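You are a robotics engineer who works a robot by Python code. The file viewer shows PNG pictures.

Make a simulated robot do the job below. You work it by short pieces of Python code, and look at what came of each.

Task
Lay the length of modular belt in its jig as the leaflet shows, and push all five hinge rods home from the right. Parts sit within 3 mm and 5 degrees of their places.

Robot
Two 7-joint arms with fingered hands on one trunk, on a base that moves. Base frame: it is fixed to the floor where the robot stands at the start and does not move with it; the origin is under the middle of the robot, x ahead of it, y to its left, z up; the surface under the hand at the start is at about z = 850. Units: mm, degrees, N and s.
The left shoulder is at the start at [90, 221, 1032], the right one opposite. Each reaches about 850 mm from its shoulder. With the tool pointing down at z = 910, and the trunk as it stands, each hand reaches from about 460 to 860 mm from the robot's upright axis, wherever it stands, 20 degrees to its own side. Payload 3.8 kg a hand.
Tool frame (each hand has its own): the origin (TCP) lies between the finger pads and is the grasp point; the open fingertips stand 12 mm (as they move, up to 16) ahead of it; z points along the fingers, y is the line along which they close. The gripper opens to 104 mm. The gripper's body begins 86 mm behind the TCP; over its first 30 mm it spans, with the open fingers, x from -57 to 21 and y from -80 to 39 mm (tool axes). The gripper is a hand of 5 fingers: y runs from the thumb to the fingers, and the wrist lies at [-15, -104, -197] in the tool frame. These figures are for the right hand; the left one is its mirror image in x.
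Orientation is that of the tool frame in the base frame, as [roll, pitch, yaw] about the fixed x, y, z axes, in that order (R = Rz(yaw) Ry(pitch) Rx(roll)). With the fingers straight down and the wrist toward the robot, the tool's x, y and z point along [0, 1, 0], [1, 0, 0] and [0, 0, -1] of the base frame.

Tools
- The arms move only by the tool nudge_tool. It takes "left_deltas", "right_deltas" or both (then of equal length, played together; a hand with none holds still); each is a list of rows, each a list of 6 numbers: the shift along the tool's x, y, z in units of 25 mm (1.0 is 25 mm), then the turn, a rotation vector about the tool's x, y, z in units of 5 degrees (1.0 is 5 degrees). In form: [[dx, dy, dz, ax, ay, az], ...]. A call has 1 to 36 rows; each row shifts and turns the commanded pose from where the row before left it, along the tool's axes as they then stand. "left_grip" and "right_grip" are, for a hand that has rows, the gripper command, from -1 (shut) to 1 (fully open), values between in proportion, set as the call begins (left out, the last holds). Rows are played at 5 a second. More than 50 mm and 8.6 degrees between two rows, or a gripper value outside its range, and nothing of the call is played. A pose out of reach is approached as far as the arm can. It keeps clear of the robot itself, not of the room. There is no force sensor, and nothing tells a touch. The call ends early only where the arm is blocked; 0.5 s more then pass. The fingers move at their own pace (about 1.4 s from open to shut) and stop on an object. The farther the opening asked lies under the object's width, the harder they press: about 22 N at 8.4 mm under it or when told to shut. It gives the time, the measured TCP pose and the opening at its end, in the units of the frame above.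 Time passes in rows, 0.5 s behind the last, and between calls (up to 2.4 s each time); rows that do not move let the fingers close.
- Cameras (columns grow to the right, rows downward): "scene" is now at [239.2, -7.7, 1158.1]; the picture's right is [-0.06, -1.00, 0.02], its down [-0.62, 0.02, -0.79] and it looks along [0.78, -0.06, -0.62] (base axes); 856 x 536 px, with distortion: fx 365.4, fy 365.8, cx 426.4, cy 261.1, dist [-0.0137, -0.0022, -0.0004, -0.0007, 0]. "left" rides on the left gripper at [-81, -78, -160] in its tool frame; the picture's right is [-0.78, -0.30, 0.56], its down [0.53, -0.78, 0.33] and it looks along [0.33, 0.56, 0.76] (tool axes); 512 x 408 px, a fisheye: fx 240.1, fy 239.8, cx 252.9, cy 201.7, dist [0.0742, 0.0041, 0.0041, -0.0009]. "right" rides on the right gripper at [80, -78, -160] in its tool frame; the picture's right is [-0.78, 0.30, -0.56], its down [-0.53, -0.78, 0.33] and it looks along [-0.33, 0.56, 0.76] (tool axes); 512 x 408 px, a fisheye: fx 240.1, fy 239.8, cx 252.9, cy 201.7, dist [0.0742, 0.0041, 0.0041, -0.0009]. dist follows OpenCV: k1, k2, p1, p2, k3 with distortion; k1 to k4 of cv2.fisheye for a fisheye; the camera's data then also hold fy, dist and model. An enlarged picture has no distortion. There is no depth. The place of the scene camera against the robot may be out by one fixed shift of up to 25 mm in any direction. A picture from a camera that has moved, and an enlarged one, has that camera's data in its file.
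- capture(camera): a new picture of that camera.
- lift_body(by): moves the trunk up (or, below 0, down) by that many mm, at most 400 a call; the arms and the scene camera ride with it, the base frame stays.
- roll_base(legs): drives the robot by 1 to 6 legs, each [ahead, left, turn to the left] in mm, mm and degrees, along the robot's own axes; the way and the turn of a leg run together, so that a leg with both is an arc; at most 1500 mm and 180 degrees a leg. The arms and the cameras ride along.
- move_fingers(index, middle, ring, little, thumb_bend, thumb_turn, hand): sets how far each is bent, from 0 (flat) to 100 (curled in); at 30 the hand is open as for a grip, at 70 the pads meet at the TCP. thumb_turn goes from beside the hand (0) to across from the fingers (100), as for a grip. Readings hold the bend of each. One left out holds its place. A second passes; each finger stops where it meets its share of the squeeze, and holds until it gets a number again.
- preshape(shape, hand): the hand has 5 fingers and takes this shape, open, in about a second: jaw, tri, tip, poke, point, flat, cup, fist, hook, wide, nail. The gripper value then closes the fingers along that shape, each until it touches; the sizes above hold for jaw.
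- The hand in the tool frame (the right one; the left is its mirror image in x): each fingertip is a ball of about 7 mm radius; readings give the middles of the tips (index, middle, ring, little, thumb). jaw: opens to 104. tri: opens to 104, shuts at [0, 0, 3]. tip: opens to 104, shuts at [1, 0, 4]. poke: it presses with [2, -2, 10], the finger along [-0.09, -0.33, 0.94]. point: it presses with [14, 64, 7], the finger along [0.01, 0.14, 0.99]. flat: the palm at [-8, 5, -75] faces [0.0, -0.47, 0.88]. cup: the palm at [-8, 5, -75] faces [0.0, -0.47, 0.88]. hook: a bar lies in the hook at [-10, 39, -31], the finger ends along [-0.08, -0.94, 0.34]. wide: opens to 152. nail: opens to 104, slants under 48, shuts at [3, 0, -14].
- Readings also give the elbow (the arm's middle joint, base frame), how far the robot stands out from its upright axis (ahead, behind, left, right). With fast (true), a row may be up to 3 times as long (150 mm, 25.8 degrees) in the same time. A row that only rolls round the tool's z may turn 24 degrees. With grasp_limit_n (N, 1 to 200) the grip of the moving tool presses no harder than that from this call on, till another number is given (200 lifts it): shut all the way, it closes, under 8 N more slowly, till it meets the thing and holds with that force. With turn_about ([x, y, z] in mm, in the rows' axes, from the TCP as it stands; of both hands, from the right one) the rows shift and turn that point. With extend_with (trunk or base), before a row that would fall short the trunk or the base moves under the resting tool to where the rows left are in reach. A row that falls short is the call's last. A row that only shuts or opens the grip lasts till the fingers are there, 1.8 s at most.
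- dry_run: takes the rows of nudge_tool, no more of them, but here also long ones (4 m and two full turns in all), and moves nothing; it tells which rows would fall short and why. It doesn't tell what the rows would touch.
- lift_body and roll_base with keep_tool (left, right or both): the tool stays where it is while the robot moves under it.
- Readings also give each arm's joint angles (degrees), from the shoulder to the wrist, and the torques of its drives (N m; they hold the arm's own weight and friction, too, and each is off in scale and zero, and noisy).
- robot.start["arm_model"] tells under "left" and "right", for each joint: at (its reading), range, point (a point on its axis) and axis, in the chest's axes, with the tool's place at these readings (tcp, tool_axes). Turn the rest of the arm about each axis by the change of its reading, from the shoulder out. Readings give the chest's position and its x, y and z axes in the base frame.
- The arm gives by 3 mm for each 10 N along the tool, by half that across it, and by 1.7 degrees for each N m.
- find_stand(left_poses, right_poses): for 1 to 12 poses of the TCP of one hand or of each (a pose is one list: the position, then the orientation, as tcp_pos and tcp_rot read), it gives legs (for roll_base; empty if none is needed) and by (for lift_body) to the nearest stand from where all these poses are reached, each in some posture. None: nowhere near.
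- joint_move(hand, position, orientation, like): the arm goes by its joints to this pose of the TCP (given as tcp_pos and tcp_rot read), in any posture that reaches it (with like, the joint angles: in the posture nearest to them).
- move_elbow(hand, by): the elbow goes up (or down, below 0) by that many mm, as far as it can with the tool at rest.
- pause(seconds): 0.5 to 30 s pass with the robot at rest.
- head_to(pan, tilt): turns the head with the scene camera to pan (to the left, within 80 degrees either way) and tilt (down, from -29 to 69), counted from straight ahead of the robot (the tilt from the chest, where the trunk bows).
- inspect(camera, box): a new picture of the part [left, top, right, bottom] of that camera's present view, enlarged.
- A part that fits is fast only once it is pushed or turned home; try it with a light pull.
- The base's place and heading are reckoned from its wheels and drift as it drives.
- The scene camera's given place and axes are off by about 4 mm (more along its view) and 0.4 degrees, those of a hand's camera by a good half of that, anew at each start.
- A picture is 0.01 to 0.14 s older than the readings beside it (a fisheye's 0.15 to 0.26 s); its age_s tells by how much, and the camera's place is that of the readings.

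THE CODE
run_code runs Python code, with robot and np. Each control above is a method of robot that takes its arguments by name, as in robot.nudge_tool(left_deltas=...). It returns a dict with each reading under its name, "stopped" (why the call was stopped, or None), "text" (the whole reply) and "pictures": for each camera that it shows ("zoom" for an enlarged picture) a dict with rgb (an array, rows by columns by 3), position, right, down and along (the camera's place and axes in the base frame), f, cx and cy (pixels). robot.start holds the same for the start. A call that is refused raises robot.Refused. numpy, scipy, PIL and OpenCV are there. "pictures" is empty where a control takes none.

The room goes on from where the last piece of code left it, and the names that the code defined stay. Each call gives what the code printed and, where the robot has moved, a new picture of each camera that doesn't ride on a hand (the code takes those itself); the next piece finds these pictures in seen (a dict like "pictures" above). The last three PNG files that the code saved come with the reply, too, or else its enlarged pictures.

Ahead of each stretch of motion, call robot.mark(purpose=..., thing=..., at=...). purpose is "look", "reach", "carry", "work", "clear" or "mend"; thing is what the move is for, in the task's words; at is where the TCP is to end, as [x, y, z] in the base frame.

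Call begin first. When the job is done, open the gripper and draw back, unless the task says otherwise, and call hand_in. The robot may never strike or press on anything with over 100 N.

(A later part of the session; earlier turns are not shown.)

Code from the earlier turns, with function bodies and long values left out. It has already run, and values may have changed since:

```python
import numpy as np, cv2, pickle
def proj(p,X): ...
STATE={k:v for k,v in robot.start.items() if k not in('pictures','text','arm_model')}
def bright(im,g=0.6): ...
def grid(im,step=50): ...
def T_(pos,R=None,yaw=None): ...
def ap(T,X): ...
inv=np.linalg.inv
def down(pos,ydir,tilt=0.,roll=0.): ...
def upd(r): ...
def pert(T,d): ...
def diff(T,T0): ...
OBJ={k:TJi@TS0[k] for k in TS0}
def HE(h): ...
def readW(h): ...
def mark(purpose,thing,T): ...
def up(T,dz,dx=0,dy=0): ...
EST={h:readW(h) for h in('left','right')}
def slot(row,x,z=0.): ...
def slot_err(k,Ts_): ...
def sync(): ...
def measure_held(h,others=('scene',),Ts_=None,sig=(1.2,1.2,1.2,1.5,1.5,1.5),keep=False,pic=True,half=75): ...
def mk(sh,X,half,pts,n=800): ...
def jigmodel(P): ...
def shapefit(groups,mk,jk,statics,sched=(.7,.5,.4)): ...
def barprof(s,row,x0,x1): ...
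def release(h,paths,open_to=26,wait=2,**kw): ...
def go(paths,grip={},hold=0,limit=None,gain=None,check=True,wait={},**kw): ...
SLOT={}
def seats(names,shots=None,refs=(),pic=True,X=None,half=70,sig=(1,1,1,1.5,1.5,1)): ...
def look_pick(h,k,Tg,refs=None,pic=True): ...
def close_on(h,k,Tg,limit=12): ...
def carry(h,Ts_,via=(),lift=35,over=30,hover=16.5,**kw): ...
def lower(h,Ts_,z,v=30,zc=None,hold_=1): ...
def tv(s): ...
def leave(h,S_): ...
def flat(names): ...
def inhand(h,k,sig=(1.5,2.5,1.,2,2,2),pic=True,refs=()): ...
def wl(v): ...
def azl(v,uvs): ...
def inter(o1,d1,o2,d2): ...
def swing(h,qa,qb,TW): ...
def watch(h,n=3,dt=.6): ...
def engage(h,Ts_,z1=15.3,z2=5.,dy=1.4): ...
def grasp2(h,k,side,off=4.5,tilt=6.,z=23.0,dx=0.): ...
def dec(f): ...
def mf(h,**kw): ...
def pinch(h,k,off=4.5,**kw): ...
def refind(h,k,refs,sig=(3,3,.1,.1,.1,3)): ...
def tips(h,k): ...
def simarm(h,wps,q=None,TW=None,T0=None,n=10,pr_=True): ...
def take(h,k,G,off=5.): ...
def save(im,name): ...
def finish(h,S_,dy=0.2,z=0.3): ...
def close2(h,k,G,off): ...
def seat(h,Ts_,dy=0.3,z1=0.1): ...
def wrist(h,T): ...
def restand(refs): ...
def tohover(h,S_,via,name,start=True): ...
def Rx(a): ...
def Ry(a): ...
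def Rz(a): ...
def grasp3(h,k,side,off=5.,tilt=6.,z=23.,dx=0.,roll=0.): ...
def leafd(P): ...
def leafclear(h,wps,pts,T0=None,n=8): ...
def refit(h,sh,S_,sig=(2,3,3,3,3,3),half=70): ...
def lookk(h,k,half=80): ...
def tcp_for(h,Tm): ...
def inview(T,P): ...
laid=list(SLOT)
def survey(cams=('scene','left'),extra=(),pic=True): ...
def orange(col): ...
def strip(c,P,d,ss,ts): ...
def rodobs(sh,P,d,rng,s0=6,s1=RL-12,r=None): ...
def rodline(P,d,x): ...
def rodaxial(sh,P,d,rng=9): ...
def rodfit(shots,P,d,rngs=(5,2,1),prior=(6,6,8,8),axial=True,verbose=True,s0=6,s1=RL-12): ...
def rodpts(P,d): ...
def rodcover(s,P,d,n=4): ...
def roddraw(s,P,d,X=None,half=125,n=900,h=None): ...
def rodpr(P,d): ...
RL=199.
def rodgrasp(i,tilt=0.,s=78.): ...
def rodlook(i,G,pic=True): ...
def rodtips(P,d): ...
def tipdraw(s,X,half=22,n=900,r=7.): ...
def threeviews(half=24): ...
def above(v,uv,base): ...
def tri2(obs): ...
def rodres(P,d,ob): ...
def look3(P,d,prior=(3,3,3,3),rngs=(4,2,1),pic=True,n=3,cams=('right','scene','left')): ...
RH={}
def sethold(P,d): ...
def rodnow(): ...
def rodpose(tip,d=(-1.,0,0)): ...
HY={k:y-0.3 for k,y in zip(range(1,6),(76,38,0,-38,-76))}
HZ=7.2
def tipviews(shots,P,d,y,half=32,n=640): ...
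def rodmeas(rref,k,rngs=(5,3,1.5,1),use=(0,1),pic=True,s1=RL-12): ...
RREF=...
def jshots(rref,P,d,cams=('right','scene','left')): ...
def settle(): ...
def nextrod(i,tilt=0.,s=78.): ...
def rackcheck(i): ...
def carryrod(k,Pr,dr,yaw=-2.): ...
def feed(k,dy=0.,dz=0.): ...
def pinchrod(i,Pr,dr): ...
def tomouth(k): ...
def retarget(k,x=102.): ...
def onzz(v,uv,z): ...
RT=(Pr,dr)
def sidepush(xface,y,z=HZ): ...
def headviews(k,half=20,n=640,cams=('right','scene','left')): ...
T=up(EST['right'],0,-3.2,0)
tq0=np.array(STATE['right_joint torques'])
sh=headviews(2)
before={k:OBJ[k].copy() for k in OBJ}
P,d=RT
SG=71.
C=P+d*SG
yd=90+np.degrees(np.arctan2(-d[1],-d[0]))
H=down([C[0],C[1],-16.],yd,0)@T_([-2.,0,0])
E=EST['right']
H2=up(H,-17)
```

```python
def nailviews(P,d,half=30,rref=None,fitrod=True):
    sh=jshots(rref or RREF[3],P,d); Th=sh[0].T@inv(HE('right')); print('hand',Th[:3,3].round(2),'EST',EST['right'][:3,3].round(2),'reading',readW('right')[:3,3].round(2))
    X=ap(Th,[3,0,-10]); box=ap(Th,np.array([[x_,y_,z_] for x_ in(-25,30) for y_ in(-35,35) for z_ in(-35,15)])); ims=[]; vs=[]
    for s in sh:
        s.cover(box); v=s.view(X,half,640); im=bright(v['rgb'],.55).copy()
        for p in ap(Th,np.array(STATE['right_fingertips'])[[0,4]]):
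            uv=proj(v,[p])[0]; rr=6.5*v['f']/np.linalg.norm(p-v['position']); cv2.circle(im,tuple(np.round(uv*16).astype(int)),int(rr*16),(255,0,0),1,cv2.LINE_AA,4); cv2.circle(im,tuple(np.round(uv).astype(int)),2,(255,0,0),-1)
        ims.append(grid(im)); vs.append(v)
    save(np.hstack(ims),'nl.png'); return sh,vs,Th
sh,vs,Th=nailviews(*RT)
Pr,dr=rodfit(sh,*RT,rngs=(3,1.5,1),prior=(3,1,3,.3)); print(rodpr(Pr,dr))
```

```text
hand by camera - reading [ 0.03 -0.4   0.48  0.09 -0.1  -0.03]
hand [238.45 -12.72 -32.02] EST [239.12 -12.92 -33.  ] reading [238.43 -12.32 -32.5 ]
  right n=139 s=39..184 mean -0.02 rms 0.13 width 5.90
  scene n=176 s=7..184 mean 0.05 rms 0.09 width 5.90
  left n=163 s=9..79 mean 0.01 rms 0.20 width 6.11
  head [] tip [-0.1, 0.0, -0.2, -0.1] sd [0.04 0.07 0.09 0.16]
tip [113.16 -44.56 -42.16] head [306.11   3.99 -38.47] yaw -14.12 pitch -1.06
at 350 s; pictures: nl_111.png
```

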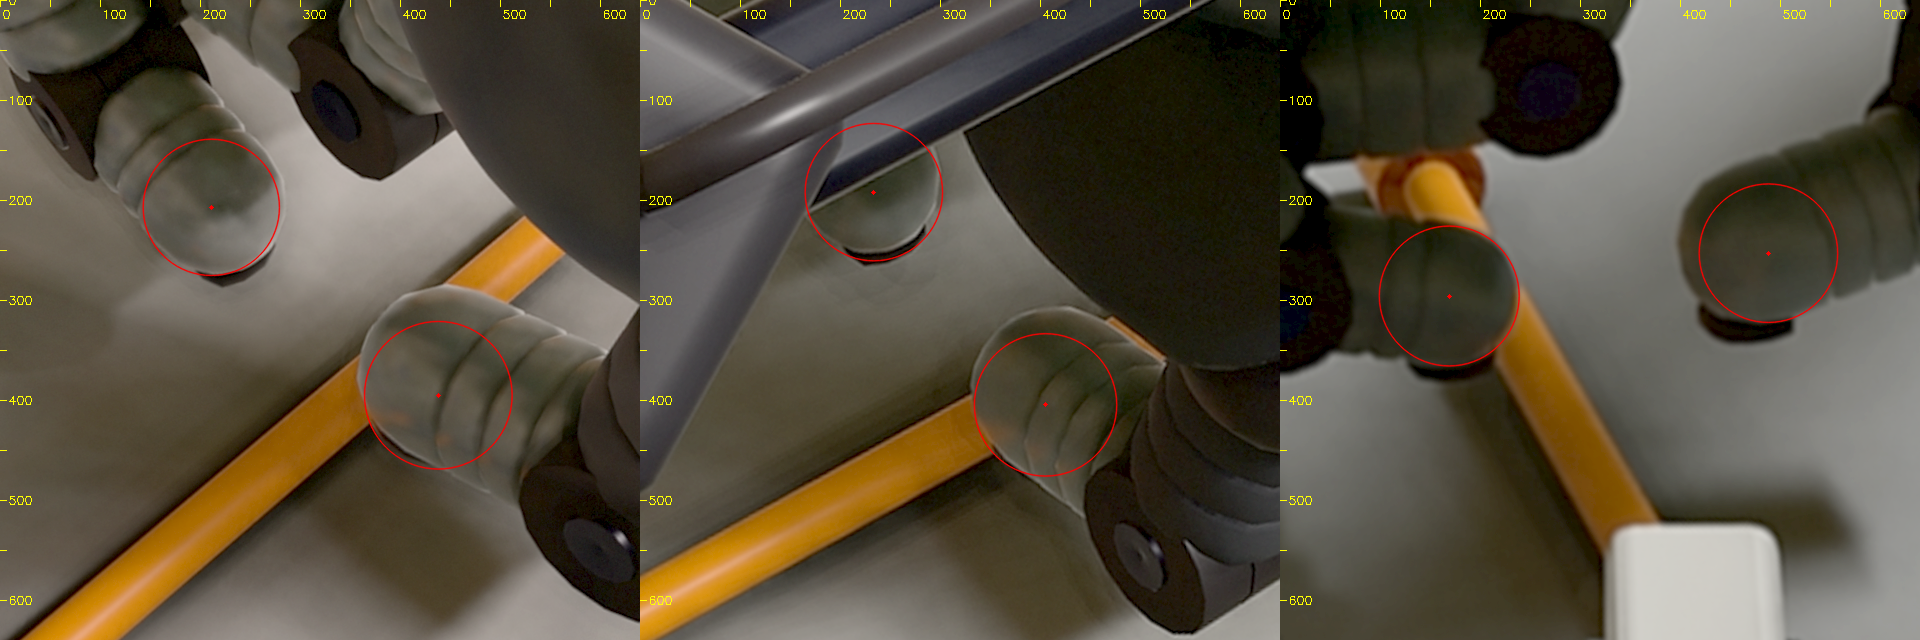

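```python
EST['right']=Th; RT=(Pr,dr); C=Pr+dr*69.5
G=down([C[0],C[1],-53.8],yd,0)@T_([-3.7,0.1,0]); print(G[:3,3])
mark('mend','hinge rod',G)
go({'right':[(up(G,5),35,2),(G,12,0)]},hold=1)
print(STATE['right_finger_gap'],STATE['right_bend'],STATE['right_fingertips'])
sh,vs,Th=nailviews(*RT)
```

```text
[242.29 -11.97 -53.8 ]
right rows 7 at [242.3 -12.  -53.8] err [ 0.3  -0.41  1.4   0.05 -0.19 -0.17] gap 16.6 elbow [ 569. -265.  104.]
16.6 [73.0, 93.0, 95.0, 96.0, 50.0, 100.0] [[3.2, 14.5, -14.2], [-8.9, -3.3, -46.9], [-25.1, -7.4, -54.5], [-35.8, -7.6, -61.7], [4.2, -16.0, -15.6]]
hand by camera - reading [-0.24  0.36  0.17 -0.   -0.19  0.  ]
hand [242.35 -12.02 -52.23] EST [242.29 -11.97 -53.8 ] reading [242.59 -12.38 -52.4 ]
at 352 s; pictures: scene, nl_112.png
```

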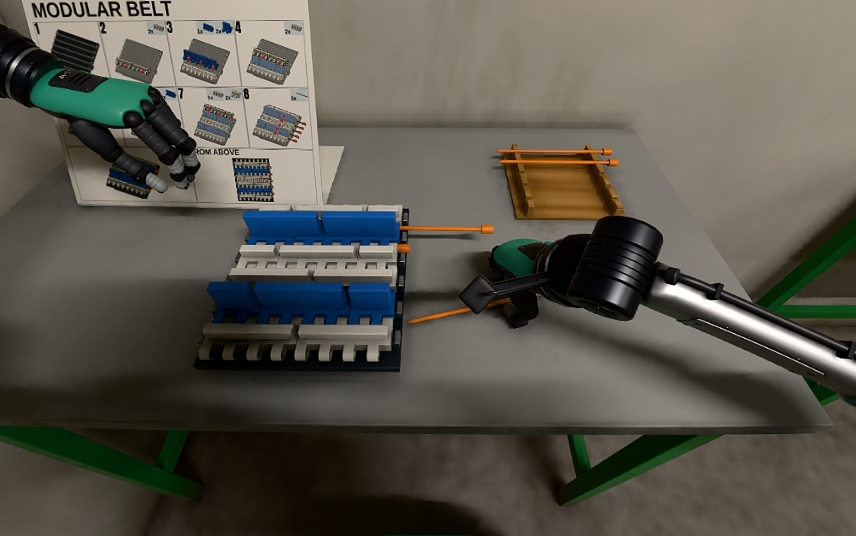

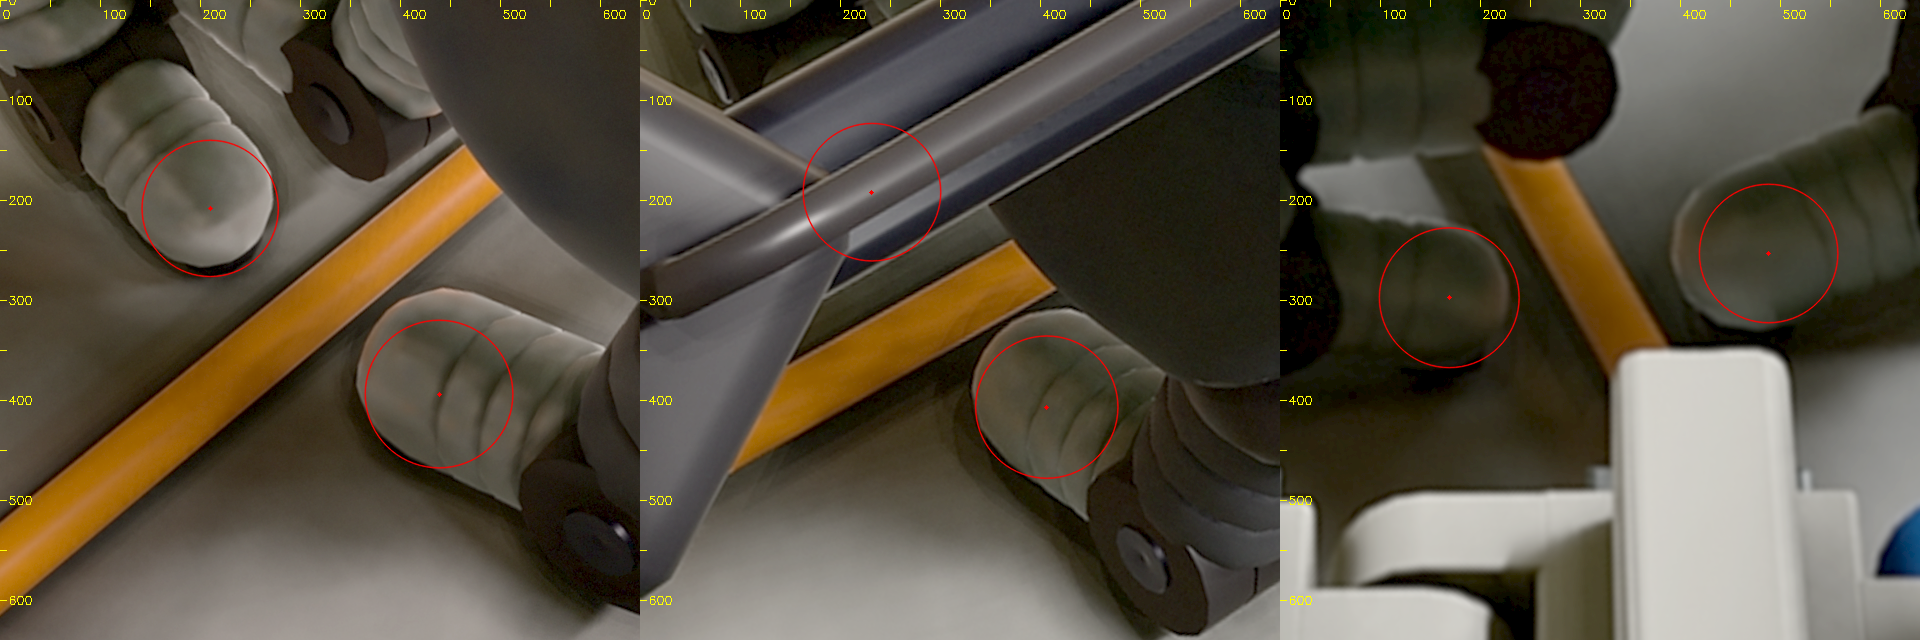

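```python
G2=up(EST['right'],-.8); mark('mend','hinge rod',G2)
go({'right':[(G2,10,0)]},grip={'right':0},limit=5,hold=6)
print(STATE['time_s'],STATE['right_finger_gap'],STATE['right_bend'],STATE['right_fingertips'])
sh,vs,Th=nailviews(*RT,half=22)
Pr,dr=rodfit(sh,*RT,rngs=(4,2,1),prior=(3,3,4,4)); print(rodpr(Pr,dr))
Q=ap(Th,np.array(STATE['right_fingertips'])[[0,4]])-Pr; a=np.cross(dr,[0,0,1.]); a/=np.linalg.norm(a); b=np.cross(a,dr); print(np.round(np.c_[Q@dr,Q@a,Q@b],1))
```

```text
right rows 7 at [242.3 -12.  -54.6] err [ 0.13 -0.26  1.5   0.32 -0.02 -0.17] gap 3.2 elbow [ 570. -263.  103.]
353.6 3.2 [76.0, 99.0, 100.0, 100.0, 50.0, 100.0] [[4.3, 5.6, -15.5], [-9.2, -3.7, -54.5], [-25.3, -7.1, -62.7], [-36.7, -6.4, -68.0], [3.0, -9.5, -15.9]]
hand by camera - reading [-0.58  1.29  0.48 -0.12 -0.24 -0.02]
hand [241.84 -10.94 -52.62] EST [242.29 -11.97 -54.6 ] reading [242.42 -12.23 -53.1 ]
  right n=133 s=47..184 mean -0.09 rms 0.26 width 5.96
  scene n=119 s=22..184 mean 0.17 rms 0.21 width 5.80
  left n=119 s=27..79 mean 0.08 rms 0.29 width 5.97
  head [] tip [0.1, 0.4, 0.2, 0.2] sd [0.06 0.1  0.11 0.19]
tip [113.27 -45.89 -41.72] head [305.65   4.91 -38.72] yaw -14.79 pitch -0.86
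[[70.   6.6  2.6]
 [68.9 -8.5  3. ]]
at 354 s; pictures: scene, nl_113.png
```

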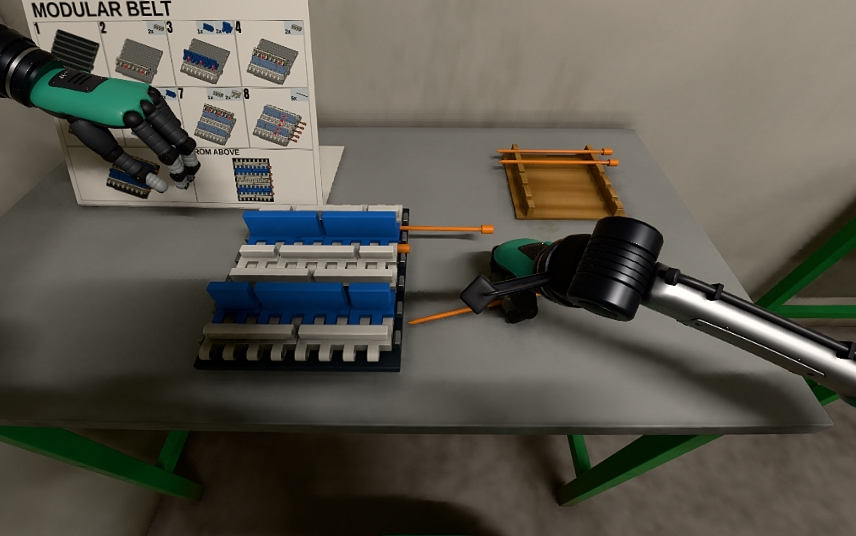

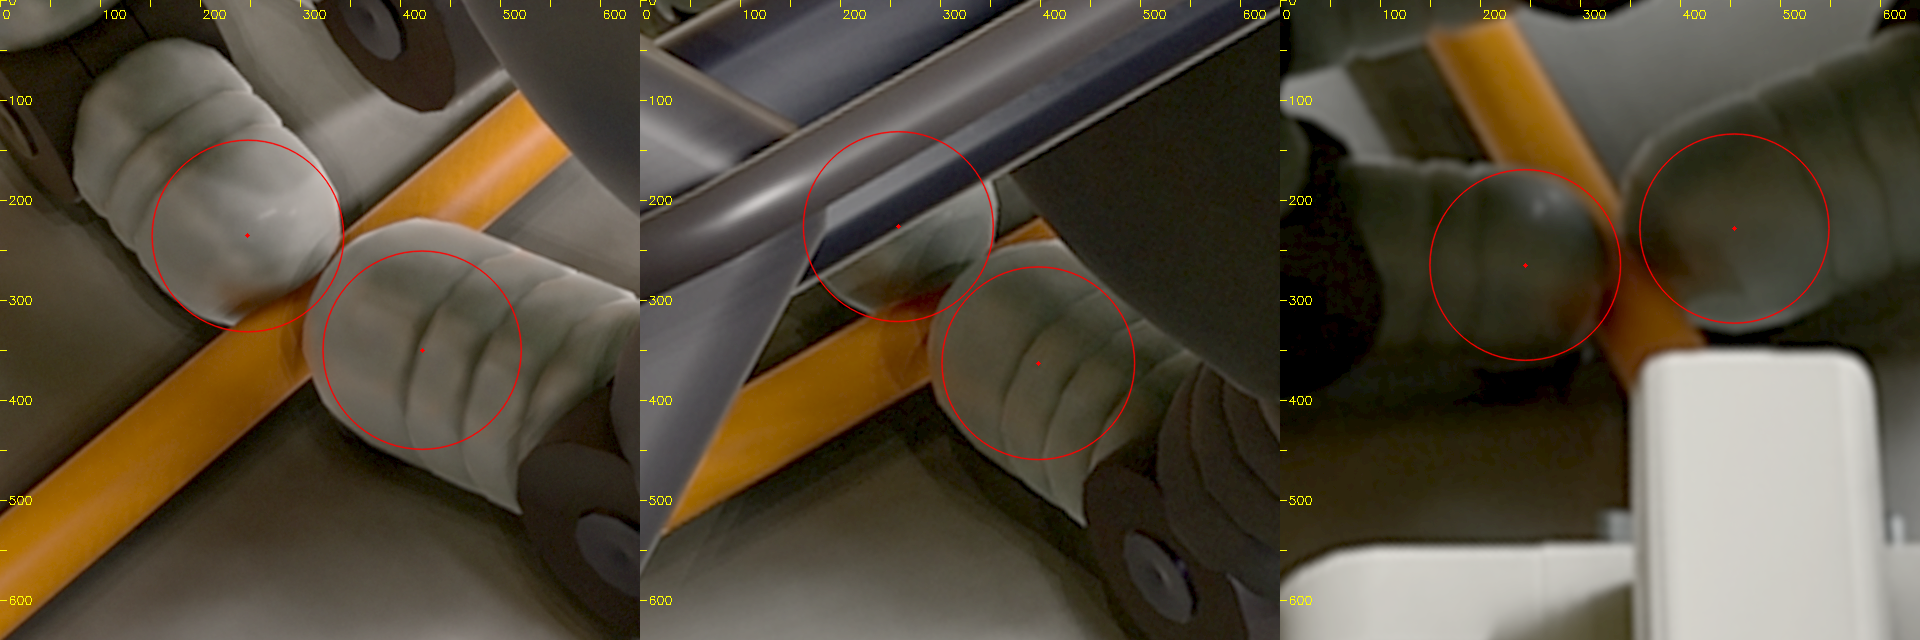

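```python
EST['right']=pert(Th,[0,0,-1.5,0,0,0]); E0=Th.copy(); RH['P']=ap(inv(Th),Pr); RH['d']=Th[:3,:3].T@dr
T=up(EST['right'],17.5); mark('mend','hinge rod',T)
go({'right':[(T,35,0)]},hold=3)
print(STATE['time_s'],STATE['right_finger_gap'],STATE['right_bend'],STATE['right_fingertips'])
def nailmeas(k=3,rngs=(6,4,2,1),half=22,s1=RL-12):
    sh,vs,Th=nailviews(*rodnow(),half=half,rref=RREF[k]); EST['right']=Th
    Pr,dr=rodfit(sh,*rodnow(),rngs=rngs,prior=(3,3,8,8),s1=s1); print(rodpr(Pr,dr)); sethold(Pr,dr)
    Q=ap(Th,np.array(STATE['right_fingertips'])[[0,4]])-Pr; a=np.cross(dr,[0,0,1.]); a/=np.linalg.norm(a); b=np.cross(a,dr); print('tips from rod',np.round(np.c_[Q@dr,Q@a,Q@b],1).tolist())
    save(np.vstack([np.hstack([roddraw(s,Pr,dr,n=640) for s in sh]),tipviews(sh,Pr,dr,HY[k],half=22)]),'r.png'); return sh
sh=nailmeas()
```

```text
right rows 7 at [241.8 -10.9 -36.6] err [ 2.47 -1.89 -1.58 -0.05  0.1   0.02] gap 1.4 elbow [ 573. -261.  105.]
355.2 1.4 [76.0, 99.0, 100.0, 100.0, 50.0, 100.0] [[3.7, 6.8, -13.7], [-9.4, -2.2, -57.0], [-24.9, -4.8, -63.9], [-36.3, -6.5, -69.2], [3.0, -9.5, -15.9]]
hand by camera - reading [-1.14  0.31  0.8   0.06 -0.07 -0.01]
hand [243.17 -12.52 -37.4 ] EST [241.84 -10.94 -36.62] reading [244.31 -12.83 -38.2 ]
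  right n=123 s=47..184 mean -0.03 rms 0.07 width 5.85
  scene n=138 s=19..184 mean 0.06 rms 0.14 width 5.82
  left n=173 s=27..99 mean 0.01 rms 0.15 width 5.63
  head [] tip [-0.1, 0.3, 0.3, 0.3] sd [0.03 0.06 0.07 0.13]
tip [114.98 -46.79 -42.78] head [306.33   2.24 -18.59] yaw -14.37 pitch -6.98
in tool: d [ 0.99 -0.01  0.12] at x=0 [  0.    -1.36 -10.87] s 65.4
tips from rod [[68.7, 8.2, 3.3], [67.9, -8.1, 5.3]]
at 355 s; pictures: scene, nl_114.png, r_115.png
```

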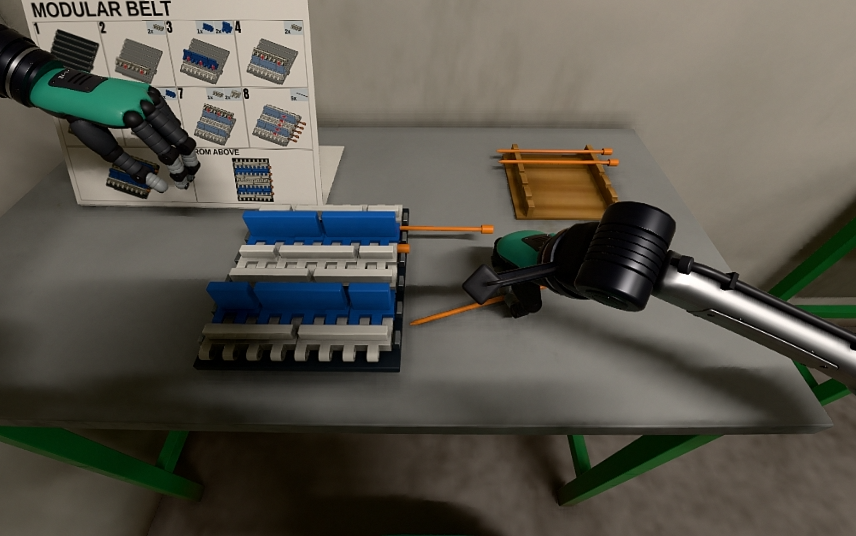

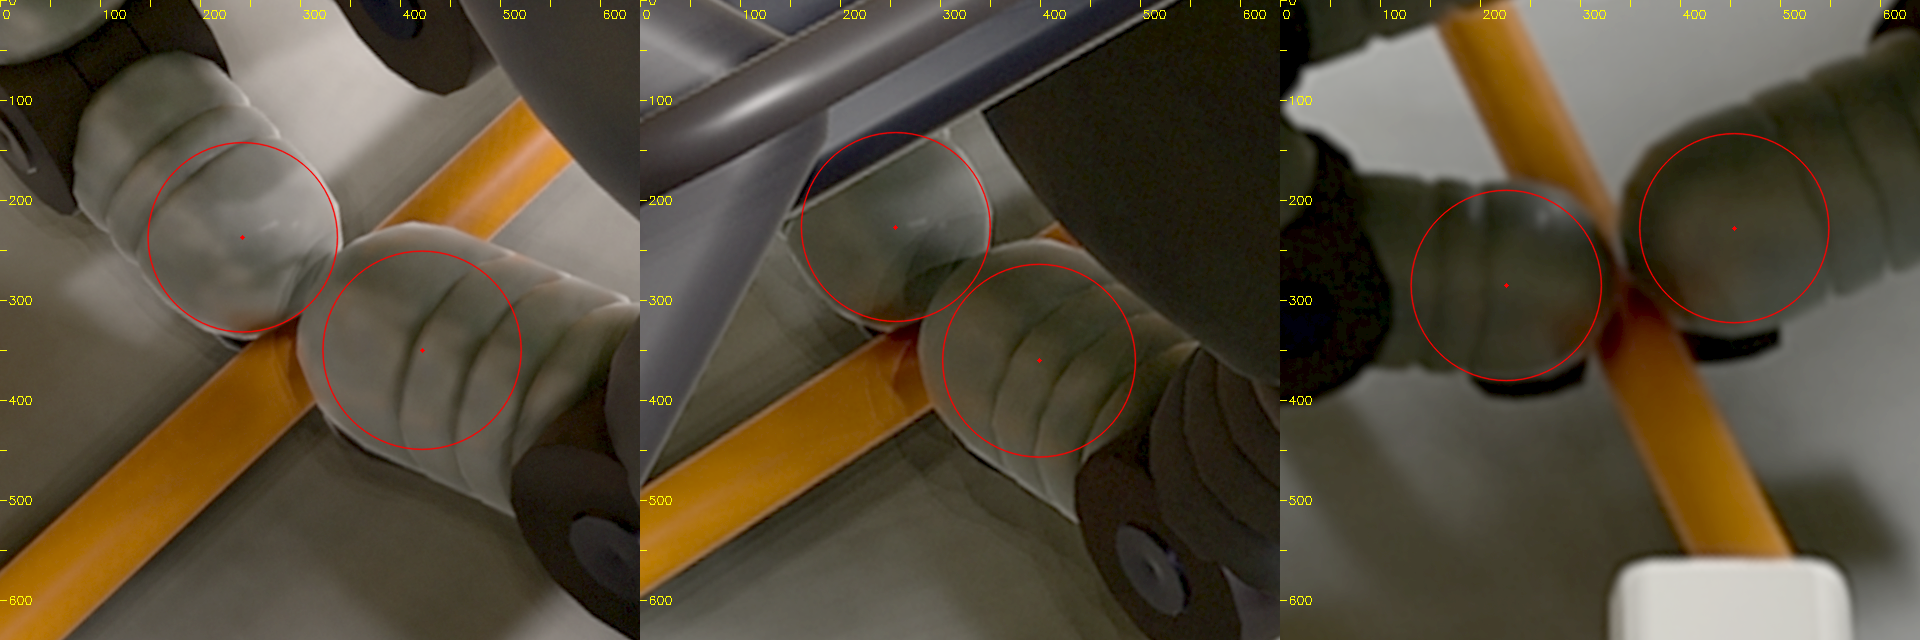

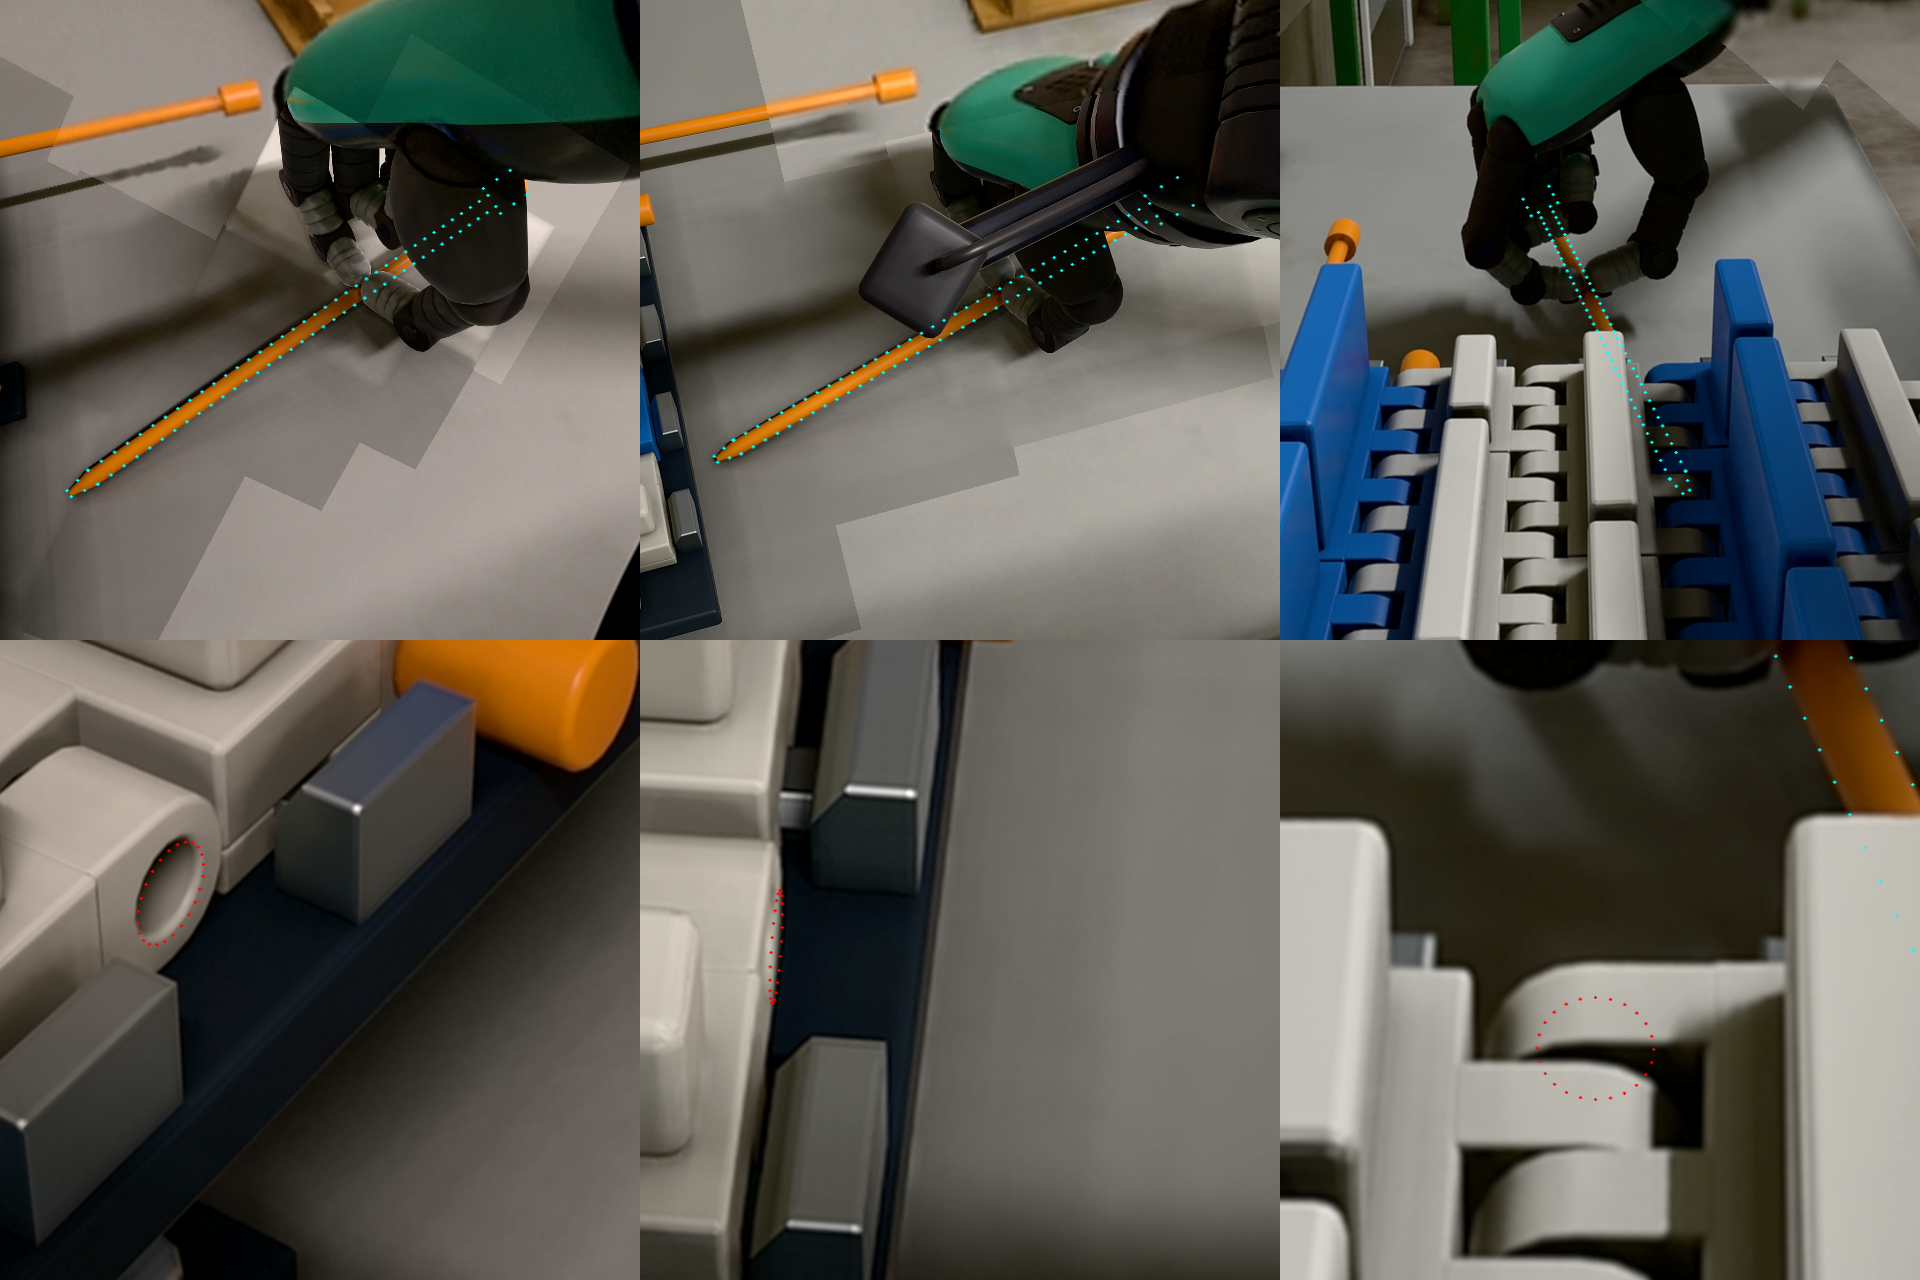

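```python
P,d=rodnow(); g=P+d*68.3; dh=np.array([d[0],d[1],0]); dh/=np.linalg.norm(dh)
T=rodpose(g+[4,1,2]+dh*(RL-68.3),dh); print(T.round(3)); mark('mend','hinge rod',T)
go({'right':[(T,30,0)]},hold=3)
print(STATE['time_s'],STATE['right_finger_gap'],STATE['right_bend'],STATE['right_fingertips'])
sh=nailmeas(rngs=(8,6,4,2,1))
```

```text
[[ -0.96  -0.24  -0.11 245.92]
 [ -0.24   0.97  -0.03 -11.86]
 [  0.12  -0.    -0.99 -35.69]
 [  0.     0.     0.     1.  ]]
right rows 10 at [245.9 -11.9 -35.7] err [-0.35 -0.1  -1.21  0.05  0.02  0.02] gap 0.5 elbow [ 584. -273.  117.]
357.3 0.5 [76.0, 99.0, 100.0, 100.0, 50.0, 100.0] [[3.7, 6.8, -13.7], [-9.4, -2.2, -57.0], [-24.9, -4.8, -63.9], [-36.3, -6.5, -69.2], [2.3, -9.7, -14.7]]
hand by camera - reading [-0.5   0.75  1.75  0.1  -0.05  0.02]
hand [245.07 -11.21 -35.15] EST [245.92 -11.86 -35.69] reading [245.57 -11.96 -36.9 ]
  right n=125 s=47..184 mean -0.03 rms 0.09 width 5.81
  scene n=171 s=7..184 mean 0.04 rms 0.10 width 5.80
  left n=212 s=22..104 mean -0.01 rms 0.14 width 5.61
  head [] tip [-1.3, -0.8, -0.9, -0.9] sd [0.03 0.05 0.06 0.12]
tip [117.49 -40.07 -39.54] head [311.     0.94 -17.75] yaw -11.96 pitch -6.29
in tool: d [0.97 0.03 0.22] at x=0 [  0.    -1.8  -10.22] s 66.2
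tips from rod [[69.3, 8.5, 4.3], [67.1, -8.0, 4.8]]
at 357 s; pictures: scene, nl_116.png, r_117.png
```

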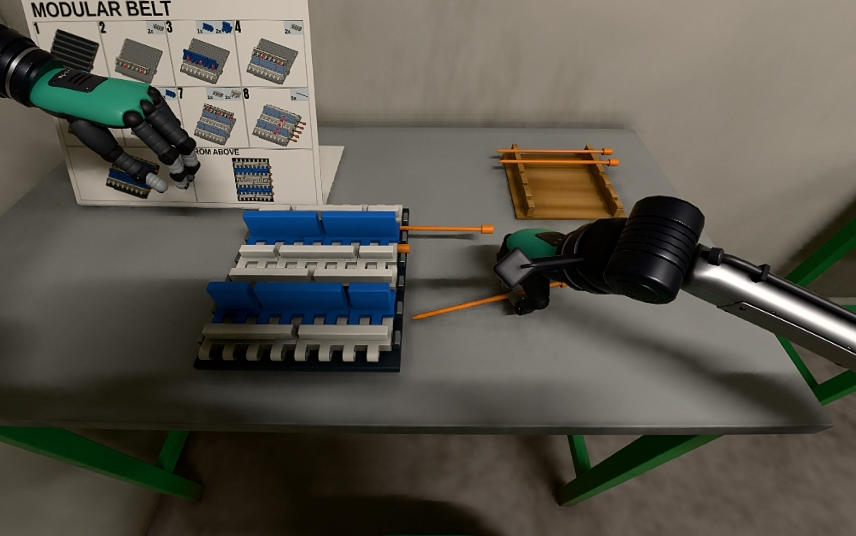

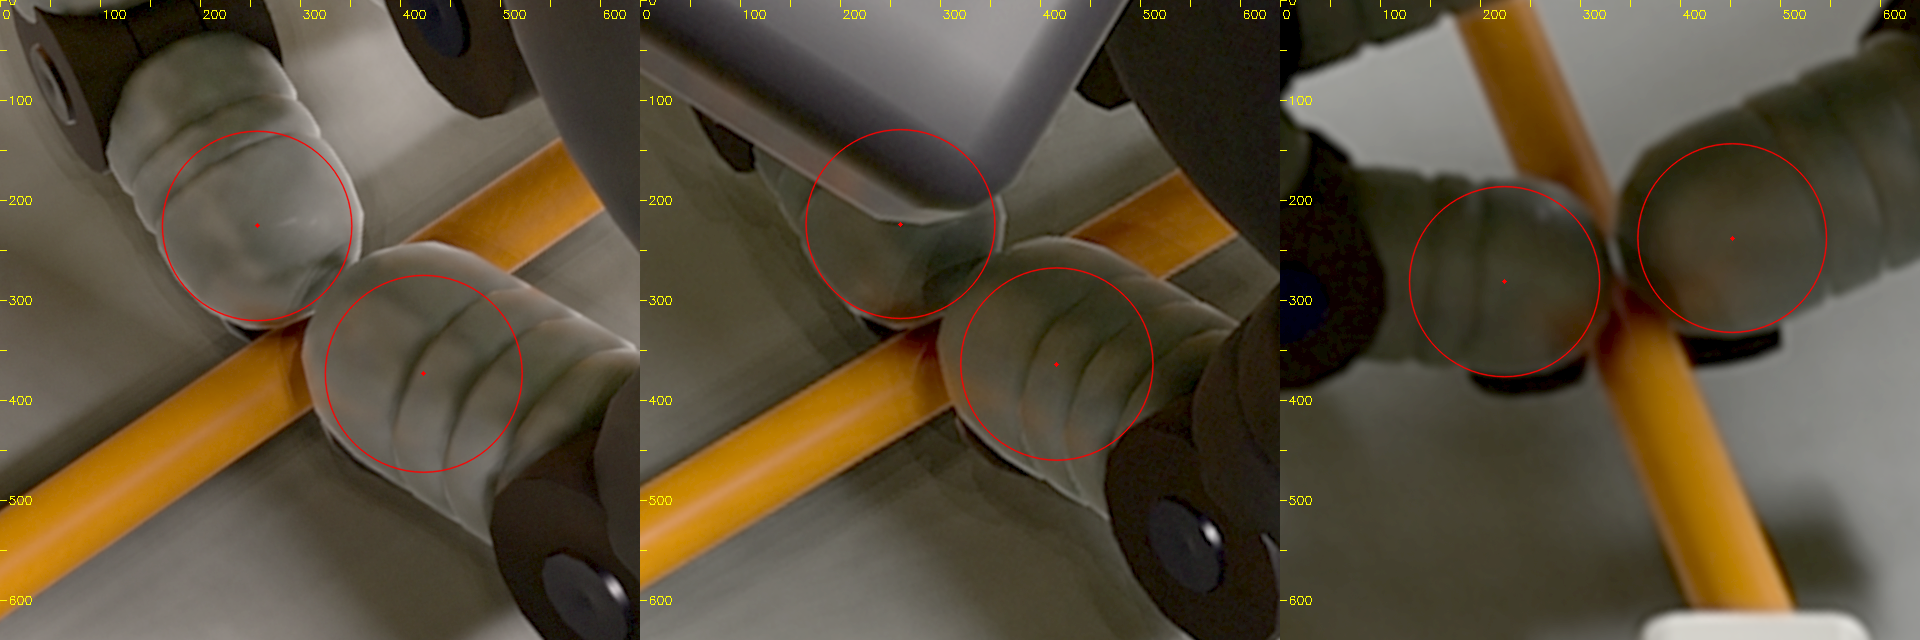

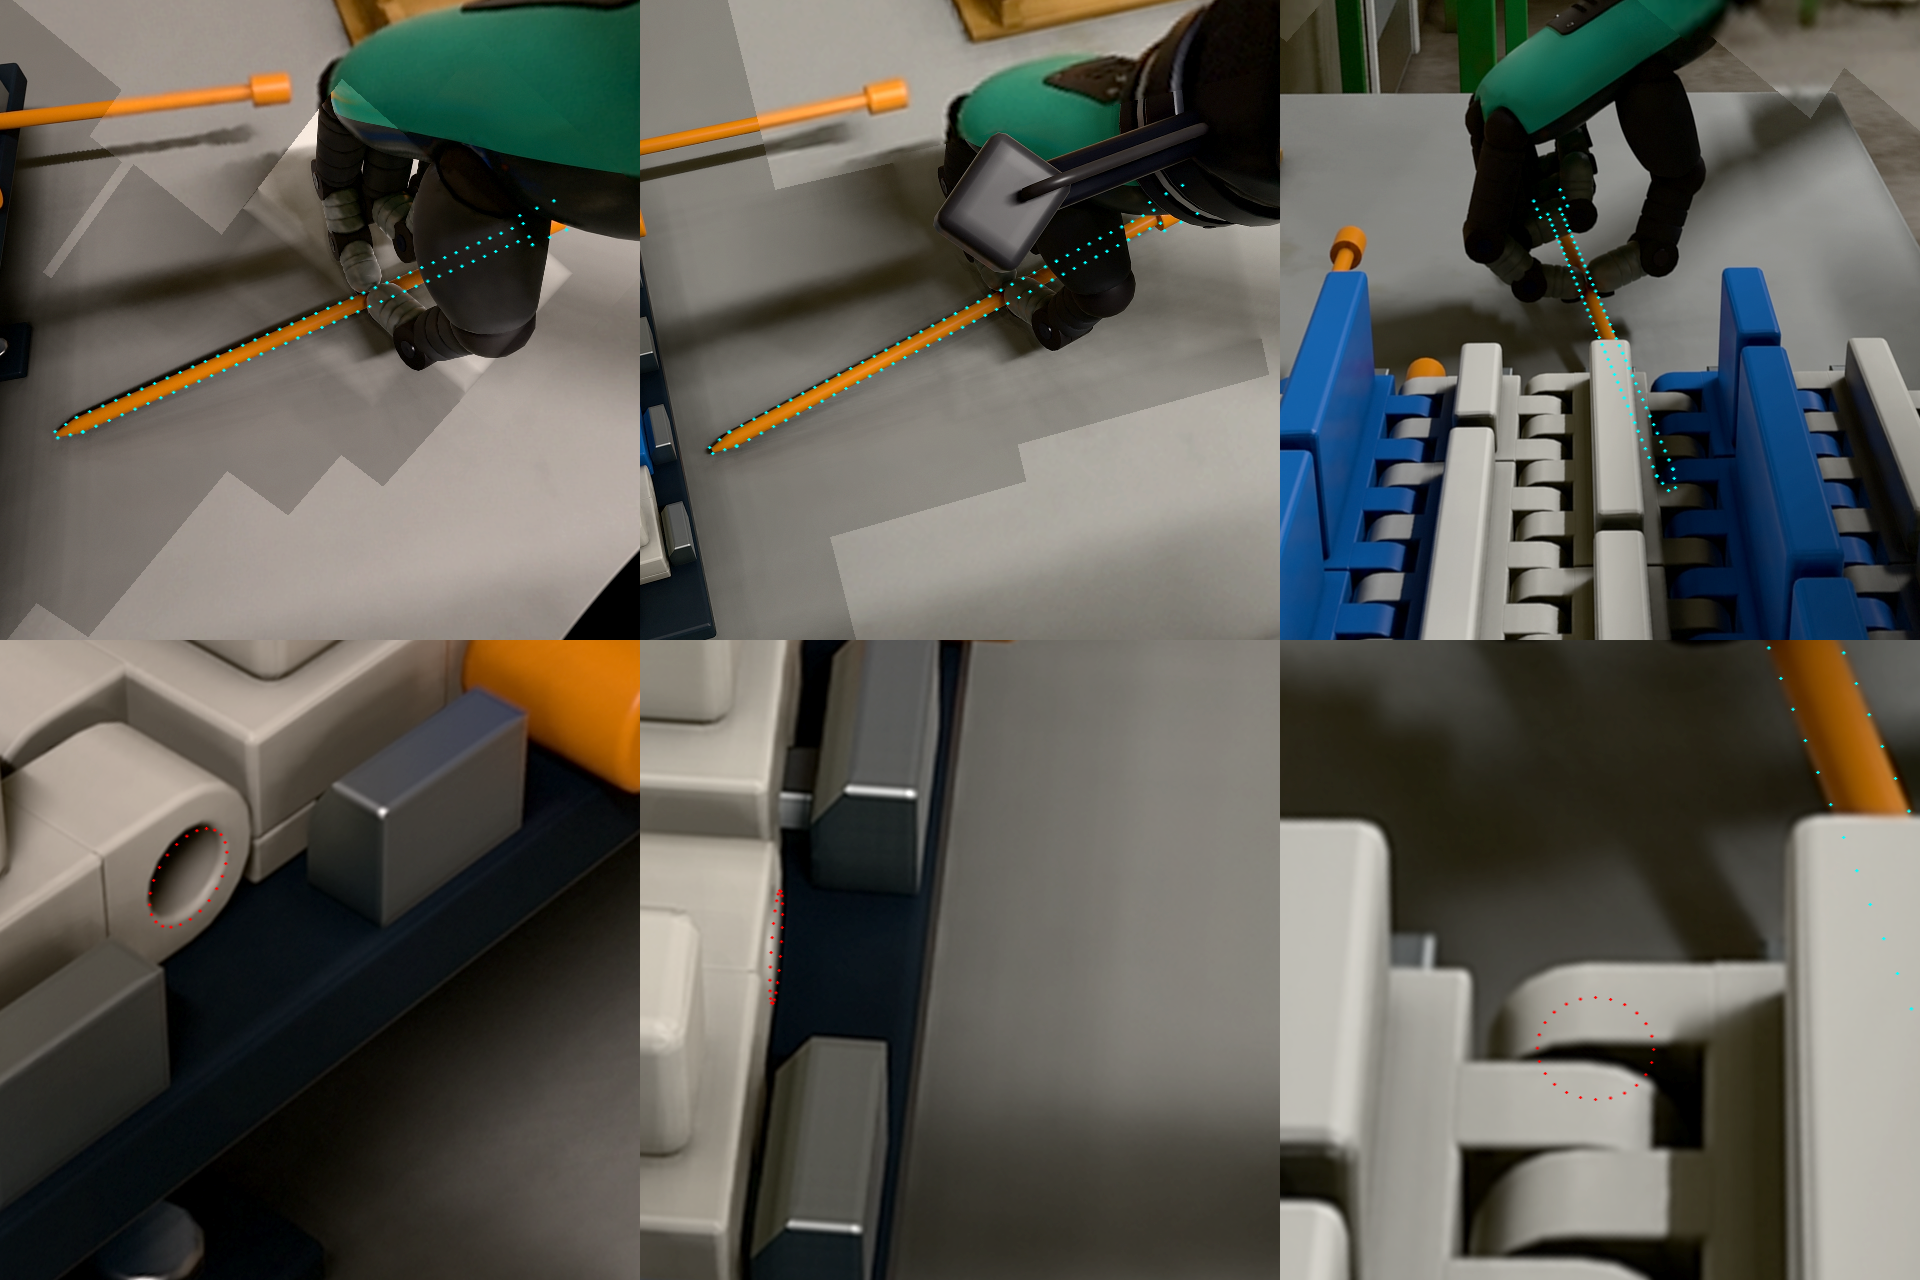

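```python
T=rodpose([120,HY[3],HZ]); print(T.round(3),STATE['time_s']); mark('mend','hinge rod',T)
go({'right':[(T,55,0)]},hold=3)
print(STATE['time_s'],STATE['right_finger_gap'],STATE['right_bend'],STATE['right_fingertips'])
sh=nailmeas(rngs=(8,6,4,2,1))
```

```text
[[ -0.97  -0.03  -0.22 250.48]
 [ -0.04   1.     0.     1.5 ]
 [  0.22   0.01  -0.97  -2.75]
 [  0.     0.     0.     1.  ]] 357.3
right rows 11 at [250.5   1.5  -2.8] err [ 0.32 -0.86  0.25  0.03  0.19  0.15] gap 0.5 elbow [ 587. -273.  120.]
359.6 0.5 [76.0, 99.0, 100.0, 100.0, 50.0, 100.0] [[3.7, 6.8, -13.7], [-9.4, -2.2, -57.0], [-24.9, -4.8, -63.9], [-36.3, -6.5, -69.2], [2.3, -9.7, -14.7]]
hand by camera - reading [-0.42  0.3  -0.28  0.05 -0.12  0.01]
hand [250.39   0.95  -2.78] EST [250.48   1.5   -2.75] reading [250.81   0.64  -2.5 ]
  right n=129 s=49..184 mean -0.07 rms 0.08 width 5.67
  scene n=168 s=7..184 mean 0.05 rms 0.09 width 5.76
  left n=457 s=9..184 mean 0.03 rms 0.15 width 5.60
  head [[0.8, 14.3], [0.8, 14.4]] tip [0.1, -0.2, -0.3, -0.3, -0.2, -0.2] sd [0.03 0.05 0.05 0.11]
tip [120.15  -1.44   7.06] head [319.15  -0.61   7.33] yaw -0.24 pitch -0.08
in tool: d [0.97 0.03 0.23] at x=0 [  0.    -1.83 -10.29] s 66.4
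tips from rod [[69.5, 8.5, 4.2], [67.4, -8.0, 4.7]]
at 360 s; pictures: scene, nl_118.png, r_119.png
```

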